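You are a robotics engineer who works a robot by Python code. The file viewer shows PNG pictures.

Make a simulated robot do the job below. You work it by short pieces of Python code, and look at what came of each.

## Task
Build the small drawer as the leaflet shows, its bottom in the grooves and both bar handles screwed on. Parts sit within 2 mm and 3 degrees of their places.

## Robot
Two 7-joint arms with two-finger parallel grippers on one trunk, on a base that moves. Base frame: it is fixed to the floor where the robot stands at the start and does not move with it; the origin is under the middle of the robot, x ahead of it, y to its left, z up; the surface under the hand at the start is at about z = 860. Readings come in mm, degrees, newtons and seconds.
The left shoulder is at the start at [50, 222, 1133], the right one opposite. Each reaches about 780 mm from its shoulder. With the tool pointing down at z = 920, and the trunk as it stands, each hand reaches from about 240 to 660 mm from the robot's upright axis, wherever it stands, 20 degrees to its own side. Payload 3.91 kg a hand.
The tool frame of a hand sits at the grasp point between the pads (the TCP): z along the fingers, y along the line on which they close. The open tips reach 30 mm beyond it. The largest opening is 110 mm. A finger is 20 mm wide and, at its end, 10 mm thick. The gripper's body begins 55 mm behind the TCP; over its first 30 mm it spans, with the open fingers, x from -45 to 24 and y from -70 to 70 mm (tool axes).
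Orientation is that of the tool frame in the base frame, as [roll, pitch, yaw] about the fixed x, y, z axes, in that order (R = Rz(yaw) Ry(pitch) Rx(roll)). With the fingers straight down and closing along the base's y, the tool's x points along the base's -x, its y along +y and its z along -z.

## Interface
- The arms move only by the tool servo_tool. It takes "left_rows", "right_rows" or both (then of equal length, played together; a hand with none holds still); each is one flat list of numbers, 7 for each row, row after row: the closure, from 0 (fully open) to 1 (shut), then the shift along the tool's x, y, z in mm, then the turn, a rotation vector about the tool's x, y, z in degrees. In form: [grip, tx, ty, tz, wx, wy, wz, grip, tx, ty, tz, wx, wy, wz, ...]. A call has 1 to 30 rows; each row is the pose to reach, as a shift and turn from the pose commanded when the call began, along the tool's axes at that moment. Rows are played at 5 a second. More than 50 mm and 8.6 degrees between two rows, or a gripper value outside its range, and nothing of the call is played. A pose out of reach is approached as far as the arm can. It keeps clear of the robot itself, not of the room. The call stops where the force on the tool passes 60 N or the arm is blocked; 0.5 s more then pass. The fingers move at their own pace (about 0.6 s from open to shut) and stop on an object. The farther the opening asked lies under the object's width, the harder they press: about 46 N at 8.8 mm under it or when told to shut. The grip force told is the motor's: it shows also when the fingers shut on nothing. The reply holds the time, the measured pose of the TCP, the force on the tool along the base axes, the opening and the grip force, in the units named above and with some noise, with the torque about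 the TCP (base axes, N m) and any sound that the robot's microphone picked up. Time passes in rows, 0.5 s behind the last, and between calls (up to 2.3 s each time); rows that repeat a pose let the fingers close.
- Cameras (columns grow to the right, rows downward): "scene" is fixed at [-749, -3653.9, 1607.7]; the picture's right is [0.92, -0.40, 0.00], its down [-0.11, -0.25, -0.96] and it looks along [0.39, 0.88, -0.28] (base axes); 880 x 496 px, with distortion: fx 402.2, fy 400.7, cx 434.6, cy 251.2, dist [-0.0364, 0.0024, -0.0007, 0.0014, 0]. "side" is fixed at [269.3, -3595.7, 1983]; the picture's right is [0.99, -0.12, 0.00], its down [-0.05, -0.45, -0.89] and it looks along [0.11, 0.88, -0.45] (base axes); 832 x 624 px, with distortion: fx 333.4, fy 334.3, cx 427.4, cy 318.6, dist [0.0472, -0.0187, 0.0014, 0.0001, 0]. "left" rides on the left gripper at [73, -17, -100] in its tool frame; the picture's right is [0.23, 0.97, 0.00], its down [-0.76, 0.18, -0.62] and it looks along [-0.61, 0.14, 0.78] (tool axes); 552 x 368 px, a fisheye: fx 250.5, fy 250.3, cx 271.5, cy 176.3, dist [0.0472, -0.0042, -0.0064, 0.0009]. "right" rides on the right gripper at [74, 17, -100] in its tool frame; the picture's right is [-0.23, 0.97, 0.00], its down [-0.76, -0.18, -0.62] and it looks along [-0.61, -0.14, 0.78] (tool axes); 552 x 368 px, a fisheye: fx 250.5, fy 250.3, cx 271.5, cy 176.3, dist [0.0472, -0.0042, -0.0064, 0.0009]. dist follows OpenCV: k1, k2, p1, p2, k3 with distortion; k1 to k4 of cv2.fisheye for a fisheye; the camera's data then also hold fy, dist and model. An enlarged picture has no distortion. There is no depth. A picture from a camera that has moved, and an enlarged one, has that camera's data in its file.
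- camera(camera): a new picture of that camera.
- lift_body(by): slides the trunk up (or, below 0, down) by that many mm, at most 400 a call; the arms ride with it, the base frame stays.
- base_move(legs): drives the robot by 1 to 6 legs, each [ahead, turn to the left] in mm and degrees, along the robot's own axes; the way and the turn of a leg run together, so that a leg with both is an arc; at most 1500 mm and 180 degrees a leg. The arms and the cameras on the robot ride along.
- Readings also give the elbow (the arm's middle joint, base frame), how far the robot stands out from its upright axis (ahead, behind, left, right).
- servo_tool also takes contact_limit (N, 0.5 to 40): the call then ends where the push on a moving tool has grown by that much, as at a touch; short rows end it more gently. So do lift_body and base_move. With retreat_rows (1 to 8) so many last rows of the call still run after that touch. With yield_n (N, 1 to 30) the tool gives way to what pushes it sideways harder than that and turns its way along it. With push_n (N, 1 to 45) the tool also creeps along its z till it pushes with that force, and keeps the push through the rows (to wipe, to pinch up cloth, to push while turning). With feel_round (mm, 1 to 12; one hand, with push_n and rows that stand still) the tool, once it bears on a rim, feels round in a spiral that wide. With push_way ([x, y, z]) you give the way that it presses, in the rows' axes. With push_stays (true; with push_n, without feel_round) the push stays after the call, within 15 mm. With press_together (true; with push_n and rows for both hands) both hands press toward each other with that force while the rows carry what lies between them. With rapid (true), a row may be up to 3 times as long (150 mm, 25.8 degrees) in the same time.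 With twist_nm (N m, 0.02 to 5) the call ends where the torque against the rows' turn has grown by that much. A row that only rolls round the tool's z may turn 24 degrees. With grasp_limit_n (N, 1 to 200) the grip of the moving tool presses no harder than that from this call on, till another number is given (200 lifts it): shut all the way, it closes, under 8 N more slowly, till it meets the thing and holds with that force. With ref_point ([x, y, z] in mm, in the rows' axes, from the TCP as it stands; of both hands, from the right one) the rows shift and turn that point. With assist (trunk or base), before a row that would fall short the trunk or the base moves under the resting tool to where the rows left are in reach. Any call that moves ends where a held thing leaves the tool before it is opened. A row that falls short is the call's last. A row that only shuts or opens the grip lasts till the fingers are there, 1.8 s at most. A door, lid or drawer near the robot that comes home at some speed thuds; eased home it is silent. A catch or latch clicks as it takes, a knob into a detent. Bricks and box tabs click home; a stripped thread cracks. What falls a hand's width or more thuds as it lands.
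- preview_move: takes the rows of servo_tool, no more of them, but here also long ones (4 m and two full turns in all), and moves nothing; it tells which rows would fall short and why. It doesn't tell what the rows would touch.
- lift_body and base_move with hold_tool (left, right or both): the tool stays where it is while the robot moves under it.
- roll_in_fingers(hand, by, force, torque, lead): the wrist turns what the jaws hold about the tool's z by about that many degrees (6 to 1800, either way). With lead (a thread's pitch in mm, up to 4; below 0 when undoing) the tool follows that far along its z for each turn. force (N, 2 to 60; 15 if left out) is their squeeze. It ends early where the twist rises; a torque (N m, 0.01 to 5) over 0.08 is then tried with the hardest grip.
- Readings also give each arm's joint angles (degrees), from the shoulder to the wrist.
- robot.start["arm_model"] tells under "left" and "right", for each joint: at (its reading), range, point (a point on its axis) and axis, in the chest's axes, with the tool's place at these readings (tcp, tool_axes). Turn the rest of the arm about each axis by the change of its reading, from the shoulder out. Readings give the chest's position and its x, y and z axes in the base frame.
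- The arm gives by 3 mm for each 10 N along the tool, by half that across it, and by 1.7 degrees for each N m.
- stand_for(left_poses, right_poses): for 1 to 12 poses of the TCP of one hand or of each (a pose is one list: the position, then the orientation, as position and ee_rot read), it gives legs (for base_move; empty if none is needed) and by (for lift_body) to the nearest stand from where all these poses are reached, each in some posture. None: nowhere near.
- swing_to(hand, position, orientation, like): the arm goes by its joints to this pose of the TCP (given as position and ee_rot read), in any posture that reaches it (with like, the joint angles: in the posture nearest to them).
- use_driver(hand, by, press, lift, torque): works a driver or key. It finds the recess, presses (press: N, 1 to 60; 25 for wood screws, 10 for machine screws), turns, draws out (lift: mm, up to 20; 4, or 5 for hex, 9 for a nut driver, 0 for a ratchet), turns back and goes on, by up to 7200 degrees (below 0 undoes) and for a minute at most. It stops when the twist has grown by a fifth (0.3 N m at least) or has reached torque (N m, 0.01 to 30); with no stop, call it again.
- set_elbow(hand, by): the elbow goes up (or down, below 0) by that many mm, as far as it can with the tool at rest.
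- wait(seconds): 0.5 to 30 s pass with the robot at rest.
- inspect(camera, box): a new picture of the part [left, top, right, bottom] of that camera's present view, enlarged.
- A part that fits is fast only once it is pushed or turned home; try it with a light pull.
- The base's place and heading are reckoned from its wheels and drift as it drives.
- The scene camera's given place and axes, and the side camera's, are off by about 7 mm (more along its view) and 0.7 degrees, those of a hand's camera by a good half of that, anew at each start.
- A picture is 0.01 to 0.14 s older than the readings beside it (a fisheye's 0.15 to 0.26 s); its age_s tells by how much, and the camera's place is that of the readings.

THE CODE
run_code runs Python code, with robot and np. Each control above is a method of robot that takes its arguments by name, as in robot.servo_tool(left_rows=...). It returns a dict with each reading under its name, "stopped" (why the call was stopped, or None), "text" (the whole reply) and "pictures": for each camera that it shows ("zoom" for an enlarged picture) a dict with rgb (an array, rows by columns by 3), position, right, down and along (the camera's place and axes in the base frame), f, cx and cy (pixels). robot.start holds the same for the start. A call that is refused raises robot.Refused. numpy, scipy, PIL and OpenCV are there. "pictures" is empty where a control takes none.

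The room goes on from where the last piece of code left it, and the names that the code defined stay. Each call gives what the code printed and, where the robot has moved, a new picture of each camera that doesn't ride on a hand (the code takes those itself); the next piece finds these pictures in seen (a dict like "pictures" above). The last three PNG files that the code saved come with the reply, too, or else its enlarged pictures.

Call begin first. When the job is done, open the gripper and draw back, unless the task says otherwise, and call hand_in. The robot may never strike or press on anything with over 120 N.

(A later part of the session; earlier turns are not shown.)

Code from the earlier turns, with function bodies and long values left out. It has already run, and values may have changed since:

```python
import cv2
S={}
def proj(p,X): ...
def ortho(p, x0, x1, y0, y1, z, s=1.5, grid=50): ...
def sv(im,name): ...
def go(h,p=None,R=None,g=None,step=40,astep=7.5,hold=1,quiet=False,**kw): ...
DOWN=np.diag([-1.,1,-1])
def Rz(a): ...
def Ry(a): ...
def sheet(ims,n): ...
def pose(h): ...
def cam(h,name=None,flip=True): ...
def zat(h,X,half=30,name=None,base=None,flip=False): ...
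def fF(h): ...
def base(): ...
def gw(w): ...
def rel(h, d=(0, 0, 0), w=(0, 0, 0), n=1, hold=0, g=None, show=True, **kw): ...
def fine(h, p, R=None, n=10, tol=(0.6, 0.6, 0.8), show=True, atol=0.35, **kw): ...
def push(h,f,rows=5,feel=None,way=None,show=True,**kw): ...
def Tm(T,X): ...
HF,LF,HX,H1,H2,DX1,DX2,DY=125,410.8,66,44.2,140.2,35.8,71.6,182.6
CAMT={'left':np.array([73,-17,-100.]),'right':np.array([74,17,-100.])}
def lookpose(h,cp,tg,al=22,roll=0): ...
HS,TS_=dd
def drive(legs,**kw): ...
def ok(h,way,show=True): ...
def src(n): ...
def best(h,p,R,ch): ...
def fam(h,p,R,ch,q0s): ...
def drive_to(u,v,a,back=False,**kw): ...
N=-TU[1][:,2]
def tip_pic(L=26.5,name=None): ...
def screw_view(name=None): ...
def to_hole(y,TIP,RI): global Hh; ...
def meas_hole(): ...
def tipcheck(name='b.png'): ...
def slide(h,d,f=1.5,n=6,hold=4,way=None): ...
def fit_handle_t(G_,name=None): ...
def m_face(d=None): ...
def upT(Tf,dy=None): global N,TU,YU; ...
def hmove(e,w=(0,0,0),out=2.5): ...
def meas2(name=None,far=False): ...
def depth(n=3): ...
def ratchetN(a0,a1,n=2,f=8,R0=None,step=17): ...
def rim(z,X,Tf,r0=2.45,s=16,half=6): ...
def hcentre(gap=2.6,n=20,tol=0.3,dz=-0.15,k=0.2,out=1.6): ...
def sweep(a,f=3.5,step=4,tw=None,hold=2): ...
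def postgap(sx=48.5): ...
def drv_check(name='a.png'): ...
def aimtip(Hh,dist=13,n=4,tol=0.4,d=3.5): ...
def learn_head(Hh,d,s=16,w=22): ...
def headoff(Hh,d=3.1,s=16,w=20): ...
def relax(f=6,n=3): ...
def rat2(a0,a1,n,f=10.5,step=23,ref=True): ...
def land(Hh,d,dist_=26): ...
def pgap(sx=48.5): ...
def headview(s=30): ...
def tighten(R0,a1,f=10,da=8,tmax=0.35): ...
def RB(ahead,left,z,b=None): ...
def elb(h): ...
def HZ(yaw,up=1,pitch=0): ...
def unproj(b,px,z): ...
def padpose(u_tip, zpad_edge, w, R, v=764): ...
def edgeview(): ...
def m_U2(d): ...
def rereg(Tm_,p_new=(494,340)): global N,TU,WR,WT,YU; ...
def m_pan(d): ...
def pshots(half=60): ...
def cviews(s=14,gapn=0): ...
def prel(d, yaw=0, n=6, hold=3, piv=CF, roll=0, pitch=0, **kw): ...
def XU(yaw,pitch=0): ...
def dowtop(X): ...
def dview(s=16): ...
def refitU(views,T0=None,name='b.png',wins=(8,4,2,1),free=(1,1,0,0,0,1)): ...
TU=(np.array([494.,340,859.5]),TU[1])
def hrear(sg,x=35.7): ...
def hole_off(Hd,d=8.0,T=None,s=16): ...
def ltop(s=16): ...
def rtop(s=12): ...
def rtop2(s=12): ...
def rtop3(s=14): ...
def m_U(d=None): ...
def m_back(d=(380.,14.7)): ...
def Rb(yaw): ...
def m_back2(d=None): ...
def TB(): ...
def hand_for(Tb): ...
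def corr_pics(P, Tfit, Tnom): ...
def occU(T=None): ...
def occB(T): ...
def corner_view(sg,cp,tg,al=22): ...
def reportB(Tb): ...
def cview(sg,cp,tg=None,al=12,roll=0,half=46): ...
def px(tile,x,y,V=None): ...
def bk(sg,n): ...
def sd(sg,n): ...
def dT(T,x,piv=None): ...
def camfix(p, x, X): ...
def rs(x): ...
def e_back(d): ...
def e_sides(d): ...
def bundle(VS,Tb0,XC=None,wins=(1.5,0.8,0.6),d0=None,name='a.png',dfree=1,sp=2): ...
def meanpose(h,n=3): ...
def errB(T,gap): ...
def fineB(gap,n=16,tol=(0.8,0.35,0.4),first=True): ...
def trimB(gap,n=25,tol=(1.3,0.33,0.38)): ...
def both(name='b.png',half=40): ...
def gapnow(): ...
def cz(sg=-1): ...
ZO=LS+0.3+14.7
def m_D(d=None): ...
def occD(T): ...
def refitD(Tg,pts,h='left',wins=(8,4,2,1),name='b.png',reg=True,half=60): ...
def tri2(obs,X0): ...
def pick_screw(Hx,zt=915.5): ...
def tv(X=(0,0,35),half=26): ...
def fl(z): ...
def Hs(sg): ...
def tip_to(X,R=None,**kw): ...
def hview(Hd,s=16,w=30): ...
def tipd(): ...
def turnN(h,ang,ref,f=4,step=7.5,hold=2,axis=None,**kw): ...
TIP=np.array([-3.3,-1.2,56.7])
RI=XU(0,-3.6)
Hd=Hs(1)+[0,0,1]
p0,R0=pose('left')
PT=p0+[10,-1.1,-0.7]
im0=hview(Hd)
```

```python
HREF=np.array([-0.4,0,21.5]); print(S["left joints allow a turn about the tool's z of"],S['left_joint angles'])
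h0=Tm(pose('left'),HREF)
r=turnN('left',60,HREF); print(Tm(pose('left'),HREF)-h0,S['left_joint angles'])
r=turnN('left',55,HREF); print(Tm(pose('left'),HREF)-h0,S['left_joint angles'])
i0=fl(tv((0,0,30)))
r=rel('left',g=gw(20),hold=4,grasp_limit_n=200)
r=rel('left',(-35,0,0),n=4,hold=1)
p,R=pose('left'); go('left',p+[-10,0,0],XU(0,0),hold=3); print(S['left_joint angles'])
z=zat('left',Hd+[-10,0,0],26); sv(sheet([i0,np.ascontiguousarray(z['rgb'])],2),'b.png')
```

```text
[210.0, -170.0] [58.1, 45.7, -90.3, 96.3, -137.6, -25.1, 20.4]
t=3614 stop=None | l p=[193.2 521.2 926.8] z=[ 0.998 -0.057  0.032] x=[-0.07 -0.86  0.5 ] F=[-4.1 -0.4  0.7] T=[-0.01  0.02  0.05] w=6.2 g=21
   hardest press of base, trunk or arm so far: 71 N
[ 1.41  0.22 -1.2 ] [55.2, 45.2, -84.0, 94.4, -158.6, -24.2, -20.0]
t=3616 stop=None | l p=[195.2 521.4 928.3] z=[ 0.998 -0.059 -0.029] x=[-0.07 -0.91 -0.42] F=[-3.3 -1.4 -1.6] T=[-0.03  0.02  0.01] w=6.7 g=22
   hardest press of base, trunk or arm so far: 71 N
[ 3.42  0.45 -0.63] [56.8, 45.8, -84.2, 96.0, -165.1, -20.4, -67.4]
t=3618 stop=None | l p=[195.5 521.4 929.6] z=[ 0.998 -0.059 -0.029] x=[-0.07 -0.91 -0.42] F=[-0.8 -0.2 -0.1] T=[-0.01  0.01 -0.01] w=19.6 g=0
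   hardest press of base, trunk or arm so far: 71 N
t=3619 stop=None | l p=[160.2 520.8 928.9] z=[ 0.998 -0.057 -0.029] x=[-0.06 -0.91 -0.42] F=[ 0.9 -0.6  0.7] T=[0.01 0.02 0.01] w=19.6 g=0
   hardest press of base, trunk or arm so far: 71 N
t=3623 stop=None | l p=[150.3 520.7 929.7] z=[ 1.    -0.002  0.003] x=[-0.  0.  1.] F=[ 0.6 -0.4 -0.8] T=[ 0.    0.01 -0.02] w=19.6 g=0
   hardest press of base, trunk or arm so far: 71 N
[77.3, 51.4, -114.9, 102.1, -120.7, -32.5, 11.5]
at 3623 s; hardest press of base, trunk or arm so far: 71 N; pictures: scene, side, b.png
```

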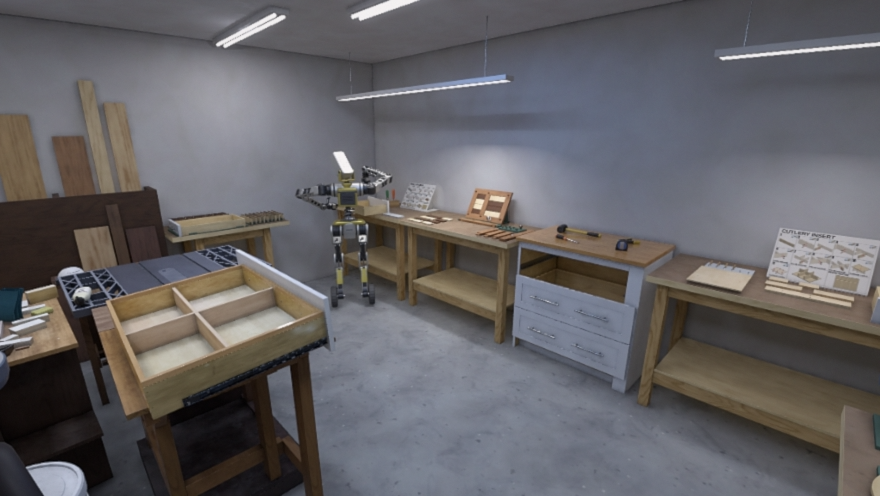

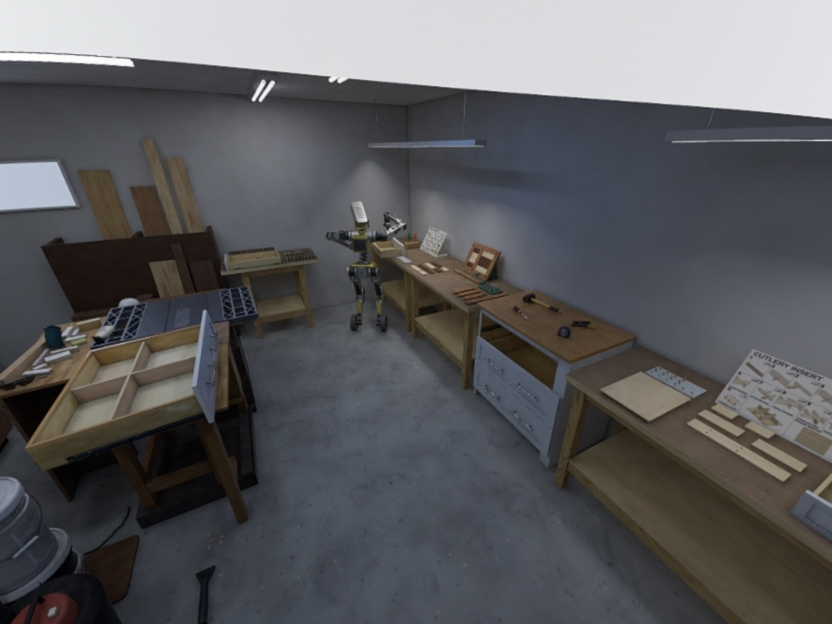

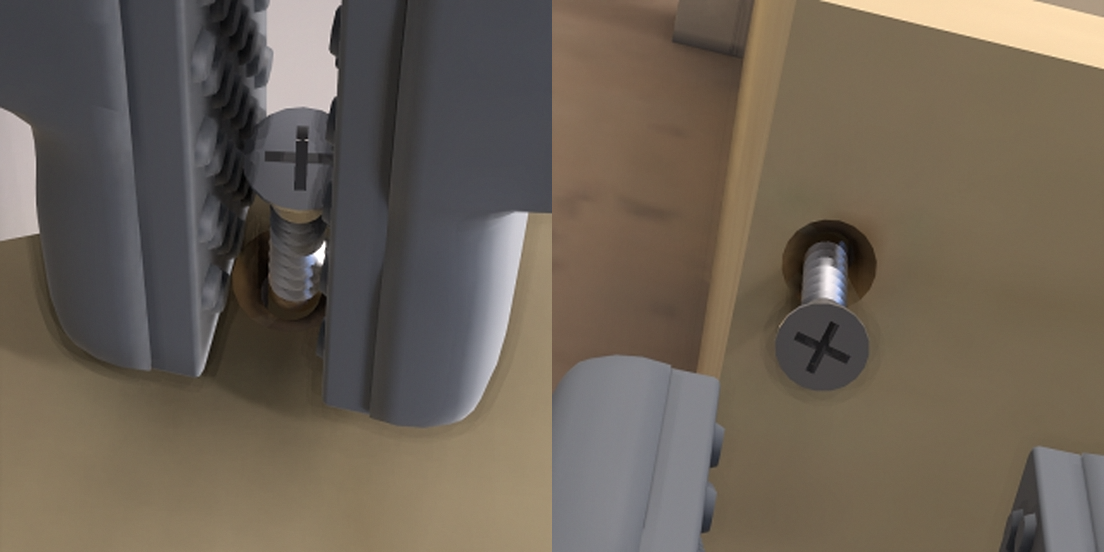

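```python
fine('left',(178,521,928),XU(0,0),tol=(1.5,0.6,0.8),n=5)
r=go('left',(193.5,521,928),XU(0,0),step=6,hold=2,contact_limit=3)
i0=fl(tv((0,0,30)))
sv(i0,'b.png')
```

```text
tries 1 t=3624 stop=None | l p=[178.8 520.8 928.5] z=[ 1.     0.005 -0.001] x=[ 0. -0.  1.] F=[-0.4  0.1  0.3] T=[0.   0.02 0.02] w=19.6 g=0
   hardest press of base, trunk or arm so far: 71 N
t=3625 stop=None | l p=[191.6 522.1 927.9] z=[ 1.     0.003 -0.001] x=[ 0. -0.  1.] F=[0.5 0.1 0.2] T=[ 0.01 -0.02  0.02] w=19.6 g=0
   hardest press of base, trunk or arm so far: 71 N
at 3625 s; hardest press of base, trunk or arm so far: 71 N; pictures: scene, side, b.png
```

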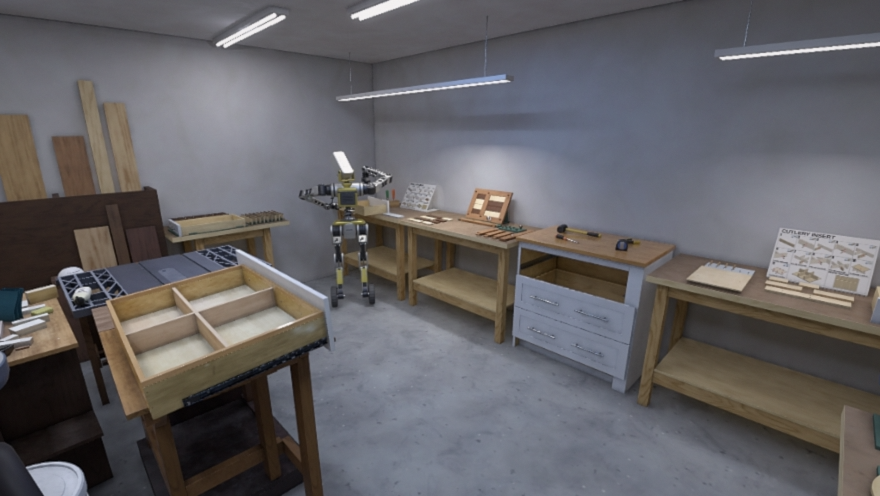

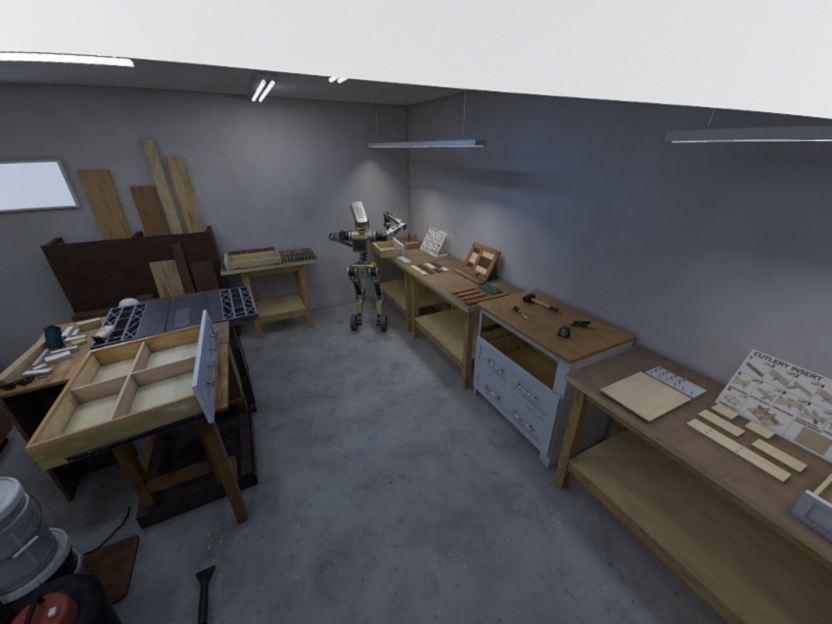

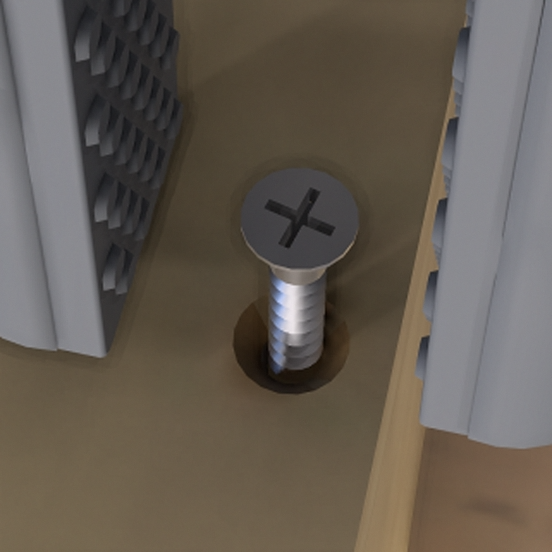

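```python
fine('left',(194.5,521.3,928),XU(0,0),tol=(1,0.5,0.6),n=8)
r=rel('left',g=1,hold=7,grasp_limit_n=15); r=rel('left',g=1,hold=3,grasp_limit_n=200)
i0=fl(tv((0,0,30)))
HREF=np.array([0,0,21.5]); h0=Tm(pose('left'),HREF)
r=turnN('left',60,HREF,f=4.5); print(Tm(pose('left'),HREF)-h0); i1=fl(tv((0,0,30)))
r=turnN('left',55,HREF,f=4.5); print(Tm(pose('left'),HREF)-h0,S['left_joint angles']); i2=fl(tv((0,0,30)))
sv(sheet([i0,i1,i2],3),'b.png')
```

```text
tries 4 t=3629 stop=None | l p=[193.6 521.2 928.3] z=[ 1.     0.001 -0.001] x=[ 0. -0.  1.] F=[0.4 0.8 1. ] T=[-0.02  0.01  0.01] w=19.6 g=0
   hardest press of base, trunk or arm so far: 71 N
t=3631 stop=None | l p=[193.5 521.2 928.1] z=[ 1.     0.006 -0.001] x=[ 0. -0.  1.] F=[ 2.3  1.2 -0.6] T=[ 0.03 -0.01  0.04] w=6.3 g=38
   hardest press of base, trunk or arm so far: 71 N
t=3632 stop=None | l p=[193.5 521.2 928.1] z=[ 1.     0.008 -0.001] x=[ 0. -0.  1.] F=[1.8 1.8 0.2] T=[ 0.01 -0.02  0.06] w=6.3 g=38
   hardest press of base, trunk or arm so far: 71 N
t=3635 stop=None | l p=[195.9 522.6 927.9] z=[1.    0.004 0.011] x=[-0.   -0.87  0.5 ] F=[-3.8  1.1  0.4] T=[-0.04  0.03  0.07] w=6.3 g=39
   hardest press of base, trunk or arm so far: 71 N
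[2.38 1.3  0.05]
t=3637 stop=None | l p=[197.4 523.  927.4] z=[ 1.    -0.008  0.011] x=[-0.   -0.91 -0.42] F=[-3.7  1.  -0.3] T=[-0.05 -0.06  0.  ] w=6.3 g=38
   hardest press of base, trunk or arm so far: 71 N
[ 3.9   1.42 -0.44] [57.6, 45.5, -87.2, 96.7, -146.8, -20.3, -85.3]
at 3637 s; hardest press of base, trunk or arm so far: 71 N; pictures: scene, side, b.png
```

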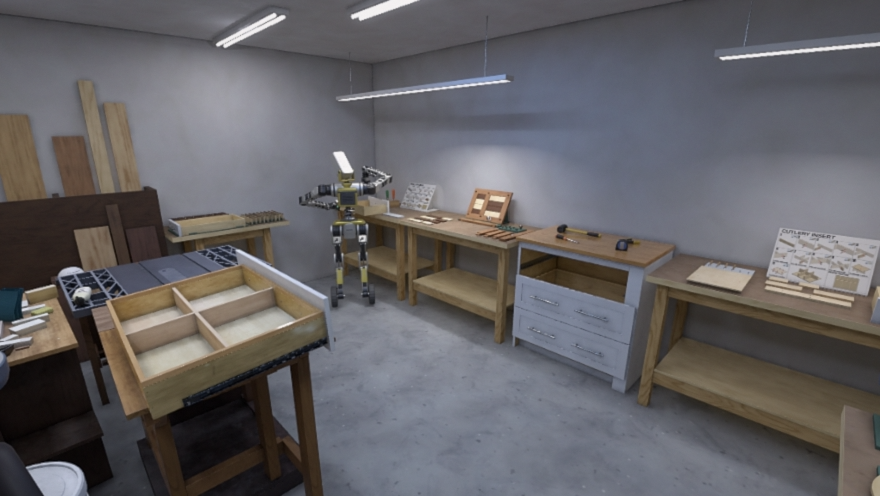

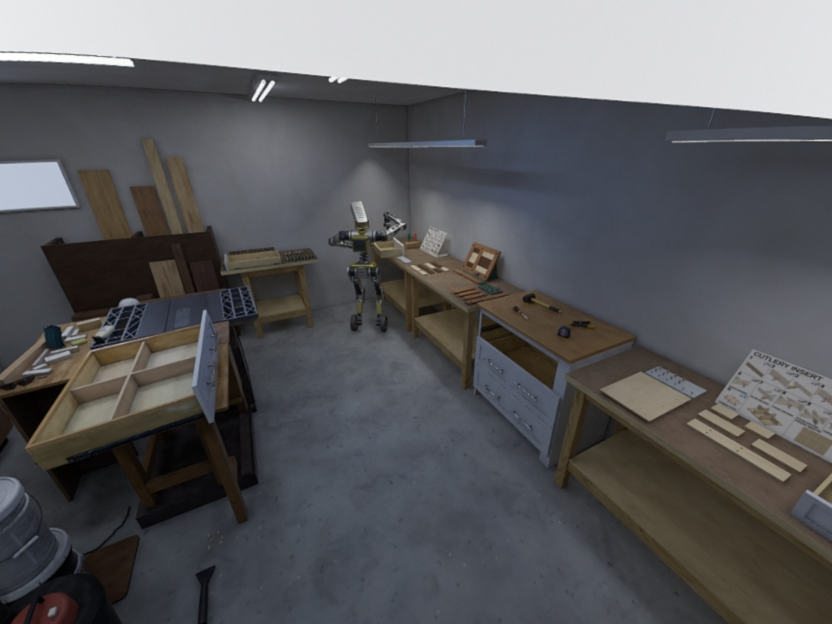

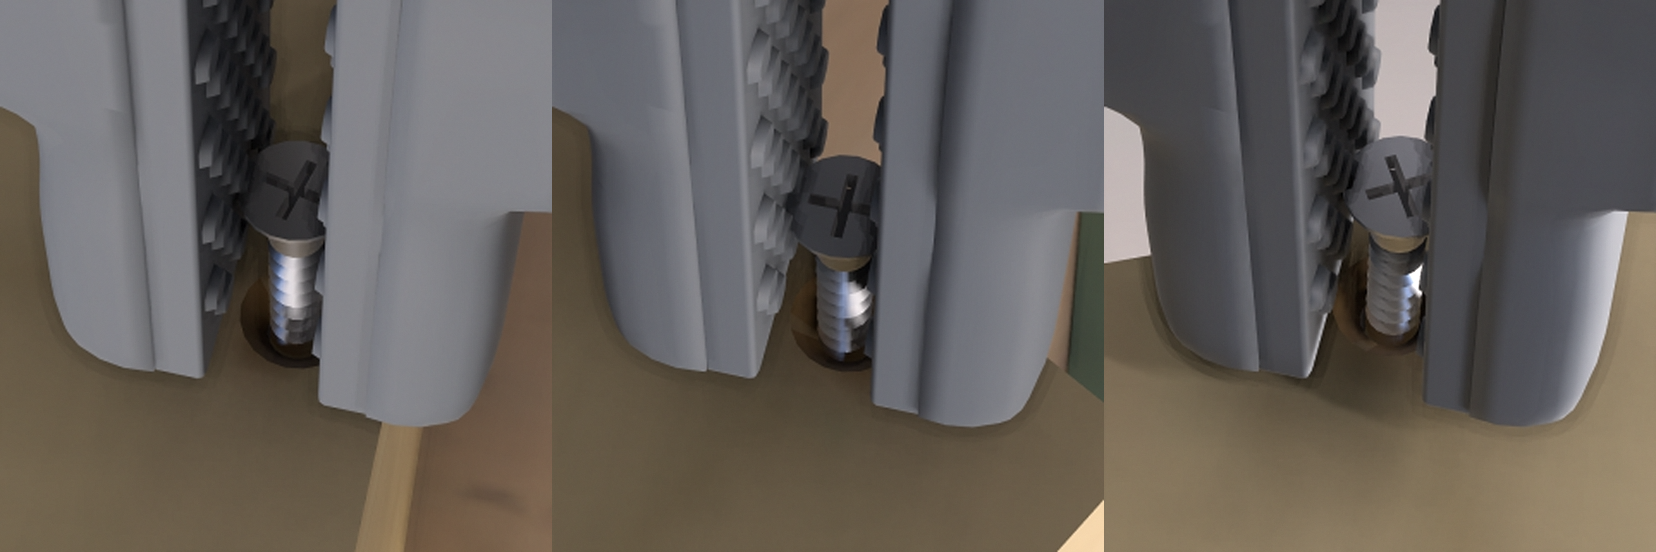

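```python
r=rel('left',g=gw(20),hold=4,show=False)
r=rel('left',(-40,0,0),n=4,hold=1,show=False)
p,R=pose('left'); go('left',p+[-10,0,0],XU(0,0),hold=3,quiet=True)
z=zat('left',Hd+[-10,0,0],26); sv(np.ascontiguousarray(z['rgb']),'b.png')
go('left',(100,510,1040),XU(20,45),step=35,quiet=True)
go('left',RB(420,150,1150),XU(40,90),step=35,g=gw(60)); print(S['left_joint angles'],S['stands out'])
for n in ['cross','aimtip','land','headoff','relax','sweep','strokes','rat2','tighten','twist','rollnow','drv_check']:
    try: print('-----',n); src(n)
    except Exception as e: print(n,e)
```

```text
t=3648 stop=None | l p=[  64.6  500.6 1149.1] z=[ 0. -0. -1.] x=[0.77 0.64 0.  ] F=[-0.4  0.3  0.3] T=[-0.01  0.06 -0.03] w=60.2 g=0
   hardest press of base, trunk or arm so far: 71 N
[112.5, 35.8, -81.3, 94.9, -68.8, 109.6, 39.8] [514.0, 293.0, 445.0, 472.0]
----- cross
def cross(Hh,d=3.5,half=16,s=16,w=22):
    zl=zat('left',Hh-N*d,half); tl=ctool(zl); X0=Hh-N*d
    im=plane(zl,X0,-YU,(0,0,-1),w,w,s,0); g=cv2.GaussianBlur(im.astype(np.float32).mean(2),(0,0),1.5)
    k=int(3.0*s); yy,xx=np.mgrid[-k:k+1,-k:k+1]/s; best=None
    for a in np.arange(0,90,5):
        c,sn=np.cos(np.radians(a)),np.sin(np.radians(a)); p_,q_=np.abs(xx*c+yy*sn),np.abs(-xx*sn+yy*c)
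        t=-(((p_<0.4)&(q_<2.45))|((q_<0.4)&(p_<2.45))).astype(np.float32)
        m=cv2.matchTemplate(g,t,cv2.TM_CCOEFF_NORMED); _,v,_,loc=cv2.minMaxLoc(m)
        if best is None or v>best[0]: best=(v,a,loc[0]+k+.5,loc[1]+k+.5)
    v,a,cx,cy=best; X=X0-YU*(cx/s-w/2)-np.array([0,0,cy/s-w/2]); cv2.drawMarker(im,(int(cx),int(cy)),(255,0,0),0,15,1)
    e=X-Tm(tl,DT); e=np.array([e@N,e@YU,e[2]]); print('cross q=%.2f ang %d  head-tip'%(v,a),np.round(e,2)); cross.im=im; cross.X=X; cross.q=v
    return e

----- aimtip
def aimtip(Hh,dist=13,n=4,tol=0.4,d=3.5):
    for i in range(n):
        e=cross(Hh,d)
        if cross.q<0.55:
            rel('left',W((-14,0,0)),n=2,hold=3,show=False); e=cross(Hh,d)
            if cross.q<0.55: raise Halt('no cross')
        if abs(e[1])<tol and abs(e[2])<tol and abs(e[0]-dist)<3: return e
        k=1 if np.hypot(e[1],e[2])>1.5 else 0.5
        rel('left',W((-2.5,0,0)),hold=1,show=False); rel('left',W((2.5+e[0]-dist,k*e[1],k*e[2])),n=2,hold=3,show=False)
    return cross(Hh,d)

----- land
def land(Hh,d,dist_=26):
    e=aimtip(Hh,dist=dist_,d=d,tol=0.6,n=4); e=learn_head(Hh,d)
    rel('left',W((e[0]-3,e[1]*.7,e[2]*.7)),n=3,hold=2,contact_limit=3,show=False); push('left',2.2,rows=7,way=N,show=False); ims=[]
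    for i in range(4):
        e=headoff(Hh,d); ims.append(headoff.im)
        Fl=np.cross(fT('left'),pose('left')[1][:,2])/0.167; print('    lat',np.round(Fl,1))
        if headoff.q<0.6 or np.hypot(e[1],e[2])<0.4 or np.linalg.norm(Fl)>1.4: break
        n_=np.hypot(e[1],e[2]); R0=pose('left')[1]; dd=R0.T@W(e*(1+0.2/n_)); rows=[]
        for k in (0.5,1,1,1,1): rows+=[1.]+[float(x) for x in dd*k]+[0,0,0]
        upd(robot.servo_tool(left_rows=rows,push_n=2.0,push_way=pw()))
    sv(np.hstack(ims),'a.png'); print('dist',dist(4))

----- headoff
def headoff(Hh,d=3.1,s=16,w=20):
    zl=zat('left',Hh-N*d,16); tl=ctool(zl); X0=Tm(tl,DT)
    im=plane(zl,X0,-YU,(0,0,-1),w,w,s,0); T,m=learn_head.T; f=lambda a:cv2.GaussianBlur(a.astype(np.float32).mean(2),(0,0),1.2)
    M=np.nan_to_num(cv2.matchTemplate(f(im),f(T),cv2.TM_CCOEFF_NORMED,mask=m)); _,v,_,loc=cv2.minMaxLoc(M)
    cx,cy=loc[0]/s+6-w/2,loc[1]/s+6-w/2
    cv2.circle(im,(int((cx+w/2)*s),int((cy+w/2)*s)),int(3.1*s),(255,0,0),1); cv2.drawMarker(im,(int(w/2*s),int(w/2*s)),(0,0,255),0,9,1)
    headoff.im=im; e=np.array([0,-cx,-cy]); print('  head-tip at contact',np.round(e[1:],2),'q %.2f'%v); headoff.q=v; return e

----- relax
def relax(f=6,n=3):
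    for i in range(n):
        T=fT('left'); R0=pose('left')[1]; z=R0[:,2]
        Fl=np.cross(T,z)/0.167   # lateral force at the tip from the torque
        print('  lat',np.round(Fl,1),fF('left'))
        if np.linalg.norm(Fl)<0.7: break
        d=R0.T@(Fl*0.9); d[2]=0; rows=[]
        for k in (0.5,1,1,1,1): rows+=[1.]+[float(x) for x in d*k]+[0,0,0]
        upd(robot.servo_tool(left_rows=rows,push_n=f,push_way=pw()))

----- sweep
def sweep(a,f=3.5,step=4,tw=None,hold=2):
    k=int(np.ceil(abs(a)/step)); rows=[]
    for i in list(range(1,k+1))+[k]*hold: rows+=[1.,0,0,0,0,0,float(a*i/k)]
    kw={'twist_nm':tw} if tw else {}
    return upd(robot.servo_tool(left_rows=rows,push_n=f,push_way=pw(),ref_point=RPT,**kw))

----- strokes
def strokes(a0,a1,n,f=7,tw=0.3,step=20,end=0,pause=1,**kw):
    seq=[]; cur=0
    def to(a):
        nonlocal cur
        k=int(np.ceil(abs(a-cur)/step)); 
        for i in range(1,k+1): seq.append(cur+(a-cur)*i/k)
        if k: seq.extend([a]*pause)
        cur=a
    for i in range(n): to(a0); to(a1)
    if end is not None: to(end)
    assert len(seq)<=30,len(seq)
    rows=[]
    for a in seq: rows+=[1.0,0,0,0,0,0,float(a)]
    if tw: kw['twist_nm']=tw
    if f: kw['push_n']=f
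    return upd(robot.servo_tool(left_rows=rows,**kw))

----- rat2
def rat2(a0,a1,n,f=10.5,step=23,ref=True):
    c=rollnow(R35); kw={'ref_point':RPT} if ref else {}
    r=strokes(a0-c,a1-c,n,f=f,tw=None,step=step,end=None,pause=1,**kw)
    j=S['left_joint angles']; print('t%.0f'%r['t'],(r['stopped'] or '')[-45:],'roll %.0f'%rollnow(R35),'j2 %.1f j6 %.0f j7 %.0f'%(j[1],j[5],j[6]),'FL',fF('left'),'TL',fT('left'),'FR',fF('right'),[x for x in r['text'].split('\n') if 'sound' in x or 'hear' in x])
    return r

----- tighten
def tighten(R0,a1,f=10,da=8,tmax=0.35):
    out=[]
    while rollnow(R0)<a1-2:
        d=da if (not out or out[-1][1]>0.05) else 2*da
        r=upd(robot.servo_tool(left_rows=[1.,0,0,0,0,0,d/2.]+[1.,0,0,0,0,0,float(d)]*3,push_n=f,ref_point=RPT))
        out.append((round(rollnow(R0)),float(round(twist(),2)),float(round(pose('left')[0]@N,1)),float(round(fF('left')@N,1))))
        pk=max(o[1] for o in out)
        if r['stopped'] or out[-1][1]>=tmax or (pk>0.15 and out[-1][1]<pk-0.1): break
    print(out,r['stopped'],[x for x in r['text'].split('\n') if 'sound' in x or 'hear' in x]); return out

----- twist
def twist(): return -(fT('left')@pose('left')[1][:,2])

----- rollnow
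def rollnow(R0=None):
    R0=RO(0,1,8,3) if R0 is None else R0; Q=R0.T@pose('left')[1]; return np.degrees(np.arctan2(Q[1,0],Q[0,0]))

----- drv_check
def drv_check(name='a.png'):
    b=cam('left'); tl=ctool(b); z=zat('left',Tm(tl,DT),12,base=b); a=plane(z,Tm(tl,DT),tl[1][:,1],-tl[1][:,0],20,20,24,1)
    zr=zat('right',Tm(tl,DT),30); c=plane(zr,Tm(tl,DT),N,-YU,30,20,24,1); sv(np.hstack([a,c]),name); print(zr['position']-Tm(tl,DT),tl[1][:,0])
at 3648 s; hardest press of base, trunk or arm so far: 71 N; pictures: scene, side, b.png
```

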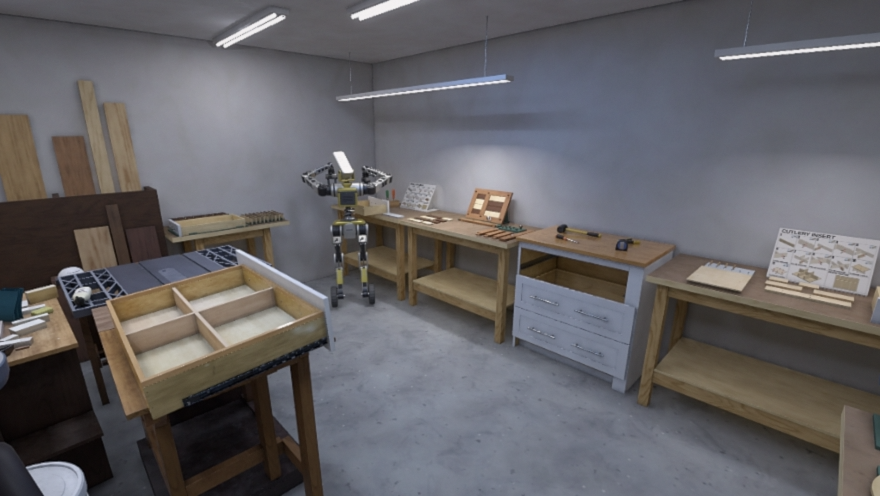

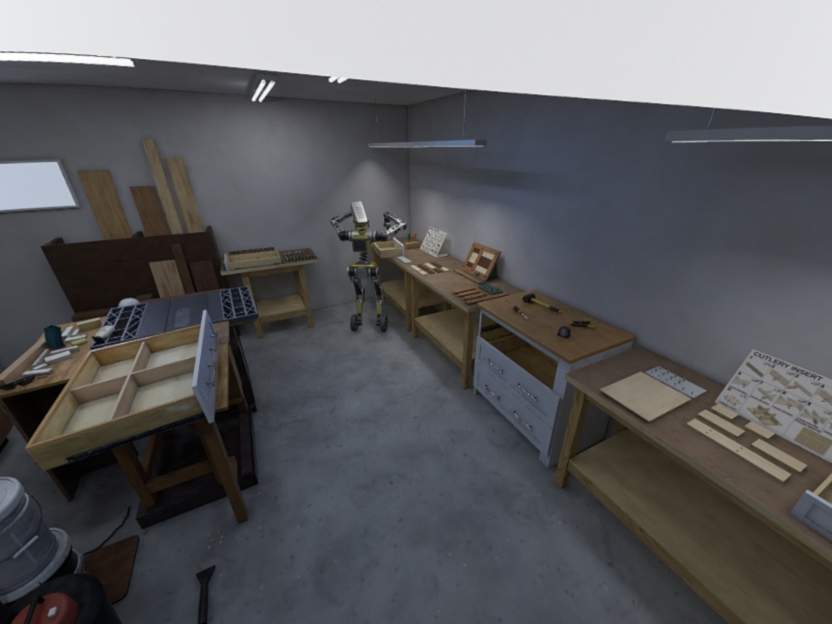

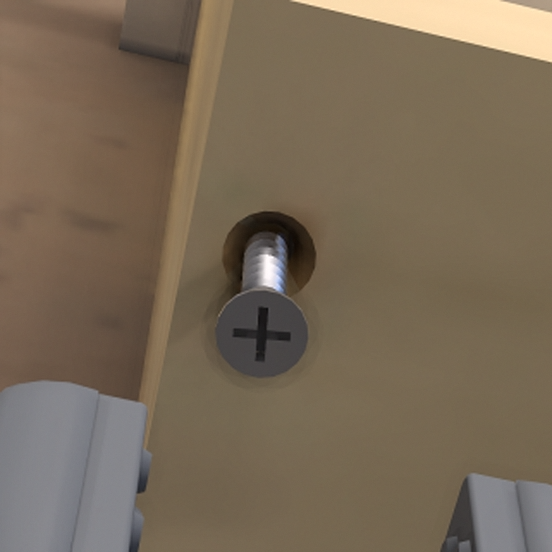

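```python
b=base(); r=drive([[0,90-b[2]],[265,0],[0,-115]])
print(S['left_joint angles'])
p,R=lookpose('left',(560,440,1230),(680,433,1040),al=14); print(p,R.round(2))
print(ok('left',[(RB(450,200,1170),XU(-110,90)),(p,R)]))
```

```text
t=3656 stop=None | l p=[ 453.2  291.7 1151.6] z=[ 0.001  0.001 -1.   ] x=[ 0.66 -0.75  0.  ] F=[-0.6 -0.6  0.7] T=[ 0.01  0.01 -0.02] w=60.2 g=0 | r p=[ 339.3  -36.6 1108. ] z=[-0.005 -0.03  -1.   ] x=[ 0.   -1.    0.03] F=[-0.1  0.5 -0.1] T=[-0.01  0.01  0.  ] w=15.0 g=0
   hardest press of base, trunk or arm so far: 71 N
base [ 15.81 328.78 -24.64] out [514.0, 293.0, 445.0, 472.0]
[112.5, 35.8, -81.2, 94.9, -68.8, 109.6, 39.8]
[ 661.55  451.11 1158.01] [[-0.95  0.06  0.31]
 [ 0.06  1.   -0.02]
 [-0.31  0.   -0.95]]
every row is in reach
True
at 3655 s; hardest press of base, trunk or arm so far: 71 N; pictures: scene, side
```

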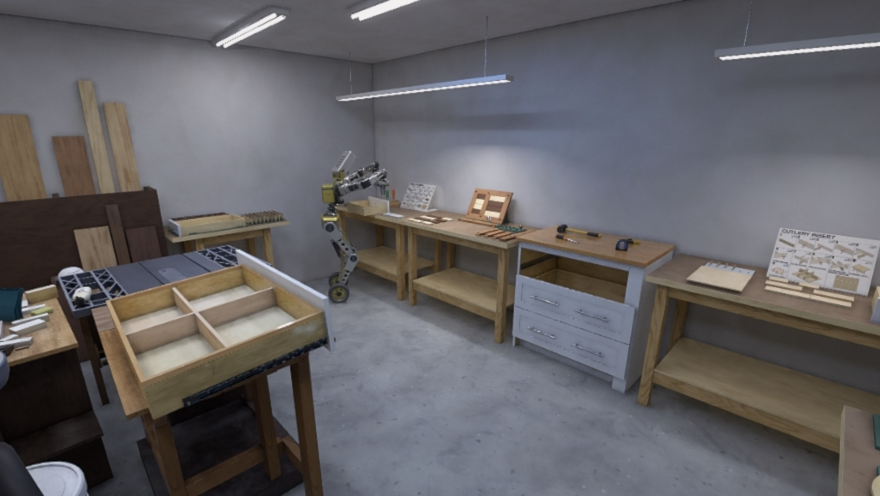

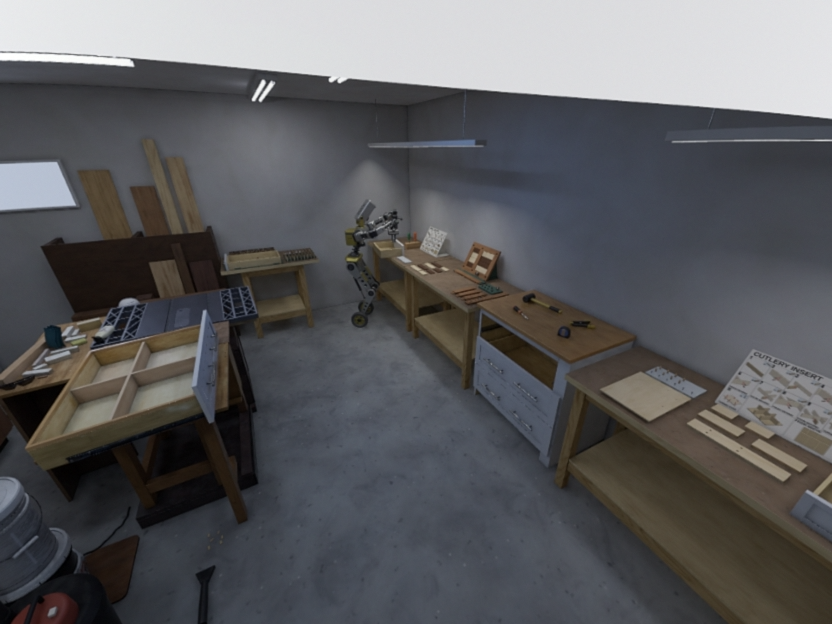

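```python
go('left',RB(450,200,1170),XU(-110,90),step=35,quiet=True)
go('left',p,R,step=35,hold=3,quiet=True); da=zat('left',(680,433,1010),55); 
R2=Rz(0)@Ry(-8)@DOWN; p2=np.array([675,433,1215])-R2@CAMT['left']; print(p2,ok('left',[(p2,R2)]))
go('left',p2,R2,step=35,hold=3); db=zat('left',(680,433,1040),45); print(S['left_joint angles'])
sv(sheet([fl(da),fl(db)],2),'b.png')
```

```text
left hand would fall short: row 1 (row 1: the arm is stretched; short by 20.0 mm and 2.0 degrees; no clear posture reaches the last pose from here; it does with the base 
[ 761.21  450.   1126.13] False
t=3662 stop=None | l p=[ 740.5  448.9 1131.5] z=[ 0.177 -0.005 -0.984] x=[-0.98  0.01 -0.18] F=[0.5 0.3 0.1] T=[-0.   -0.02 -0.01] w=60.2 g=0
   left hand out of reach, approached as far as the arm can: row 3 (row 3: the arm is stretched; short by 21.0 mm and 2.0 degrees) / hardest press of base, trunk or arm so far: 71 N
[110.1, 22.5, -103.2, 11.2, -83.0, 97.2, -168.7]
at 3662 s; hardest press of base, trunk or arm so far: 71 N; pictures: scene, side, b.png
```

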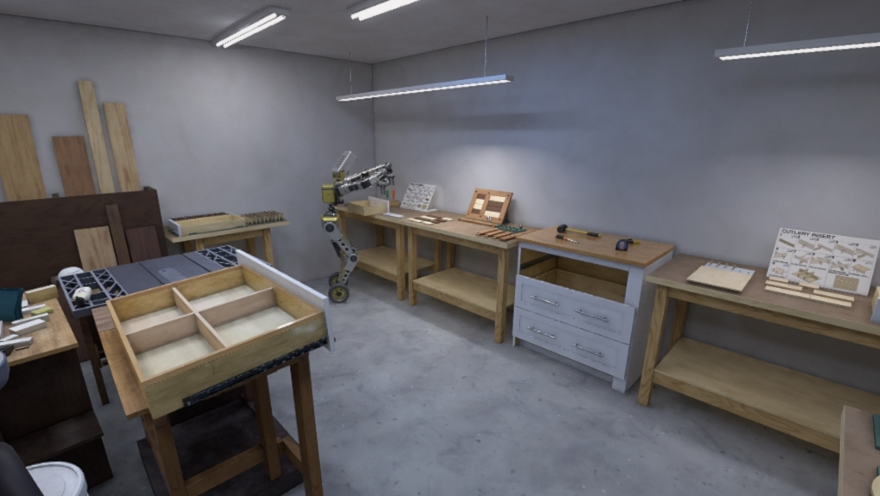

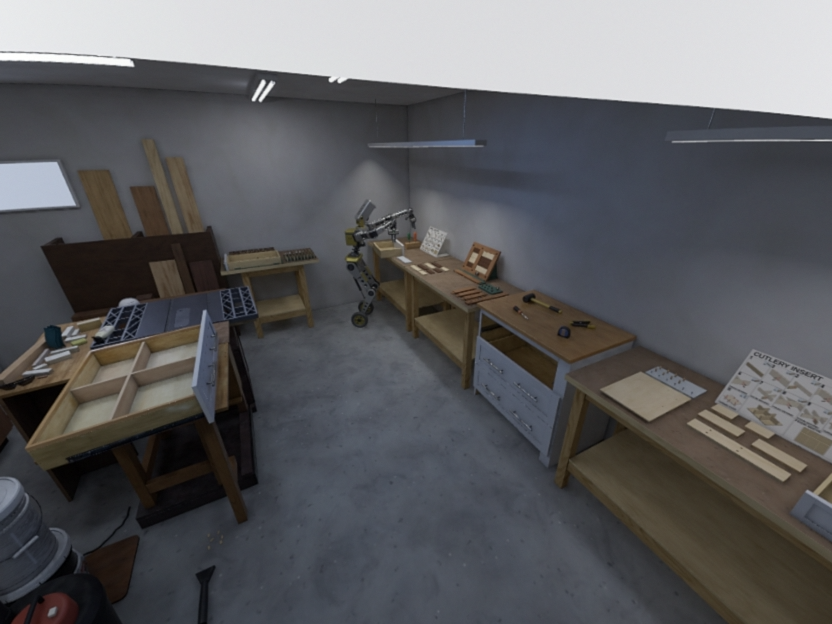

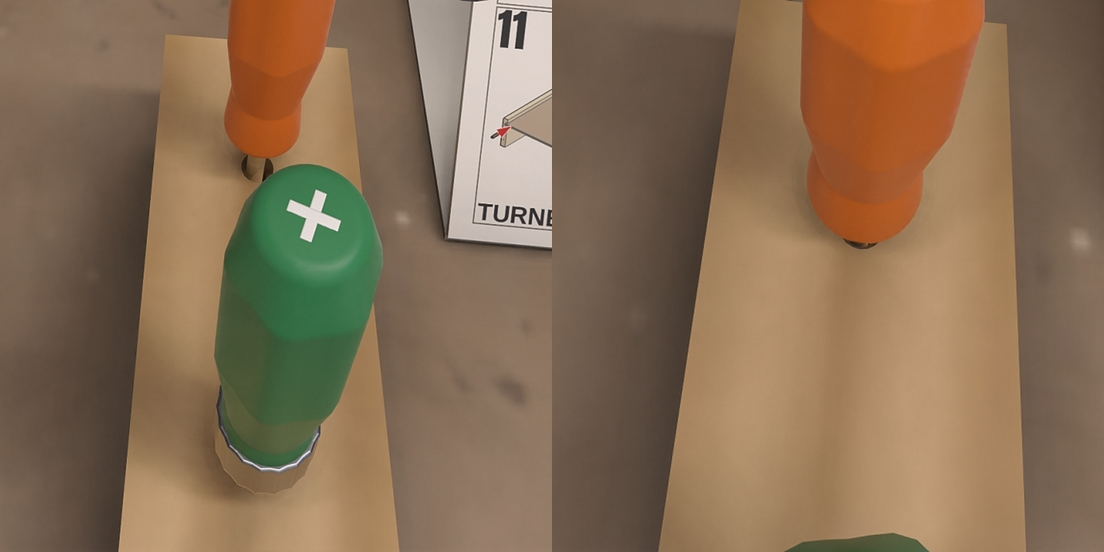

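```python
R2=Ry(-3)@DOWN; p2=np.array([625,433,1215])-R2@CAMT['left']
go('left',p2,R2,step=35,hold=3); b=cam('left'); db=zat('left',(672,430,1050),45,base=b); print(S['left_joint angles'])
sv(sheet([fl(da),fl(db)],2),'b.png'); sv(ortho(db,630,710,390,470,1055,s=7,grid=10),'a.png')
```

```text
t=3664 stop=None | l p=[ 702.7  448.7 1117.5] z=[ 0.056 -0.    -0.998] x=[-1.    0.   -0.06] F=[-1.1 -0.5 -0.7] T=[ 0.02  0.03 -0.03] w=60.2 g=0
   hardest press of base, trunk or arm so far: 71 N
[112.0, 34.1, -102.3, 35.5, -81.1, 102.0, -155.1]
at 3664 s; hardest press of base, trunk or arm so far: 71 N; pictures: scene, side, b.png, a.png
```

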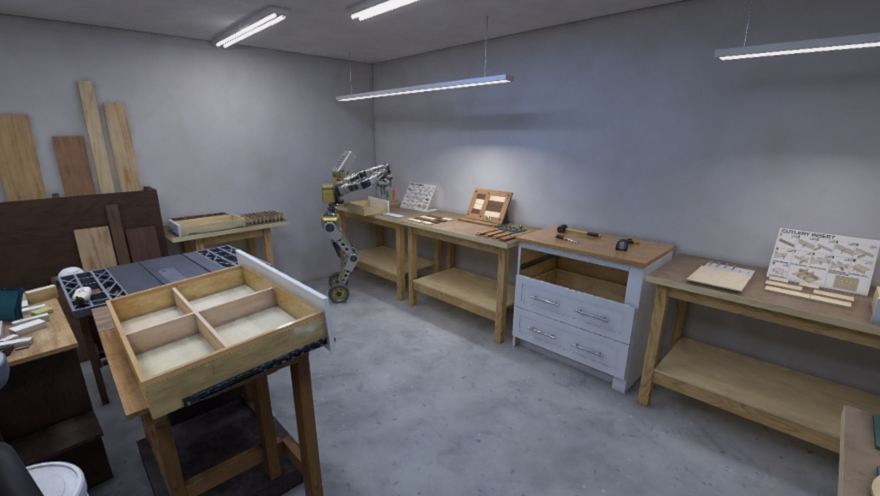

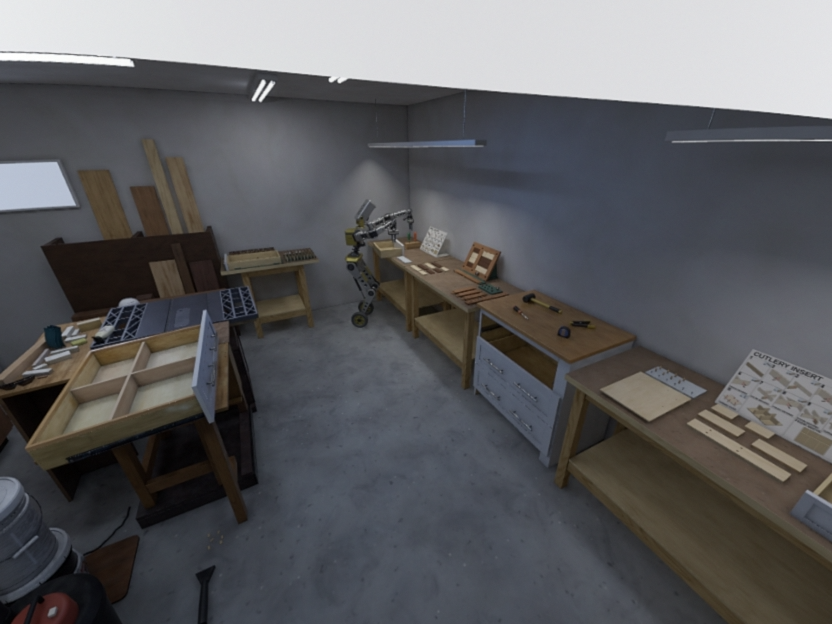

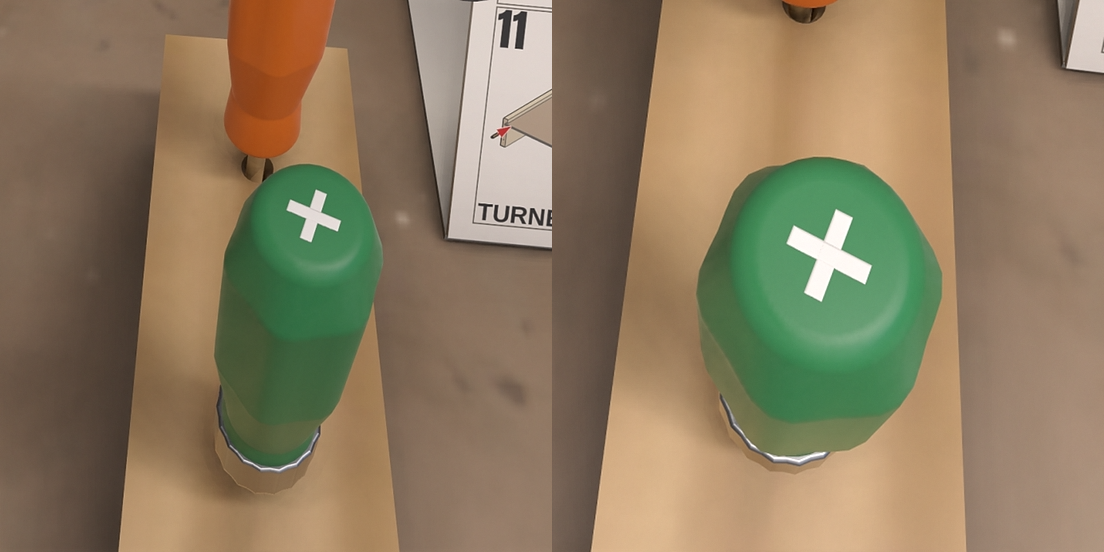

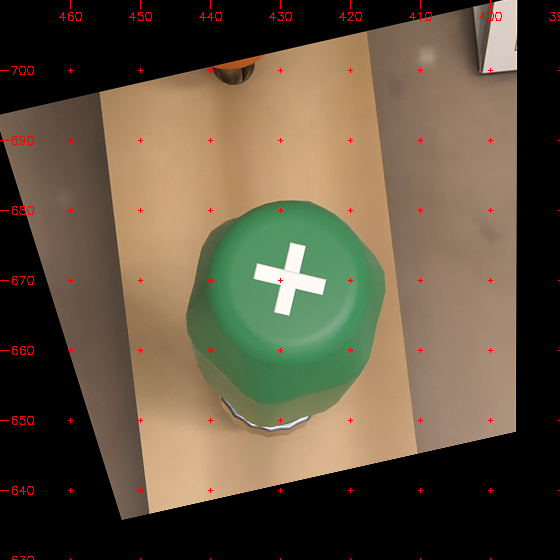

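```python
TD,e=tri2([(da,313.5,215.5),(db,828.5-552,255.5)],(670,429,1055)); print(TD,e)
# ferrule ring and hex outline to judge the lean
ims=[]
for p_ in(da,db):
    im=p_['rgb'].copy()
    for zz,rr in((1055,9),(1031,15.5),(990,15),(962,12.2),(948,12.2)):
        for a in np.linspace(0,6.28,24):
            u,v=proj(p_,[TD[0]+rr*np.cos(a),TD[1]+rr*np.sin(a),zz+TD[2]-1055])[0]; cv2.circle(im,(int(u),int(v)),1,(255,255,0),-1)
    ims.append(np.ascontiguousarray(im[::-1,::-1]))
sv(sheet(ims,2),'b.png')
RDV=Rz(41)@DOWN
print(ok('left',[((TD[0],TD[1],1110),RDV),((TD[0],TD[1],1002),RDV),((TD[0],TD[1],1130),RDV)]))
```

```text
[ 670.69  428.17 1052.23] 3.134566900381458
every row is in reach
True
at 3664 s; hardest press of base, trunk or arm so far: 71 N; pictures: scene, side, b.png
```

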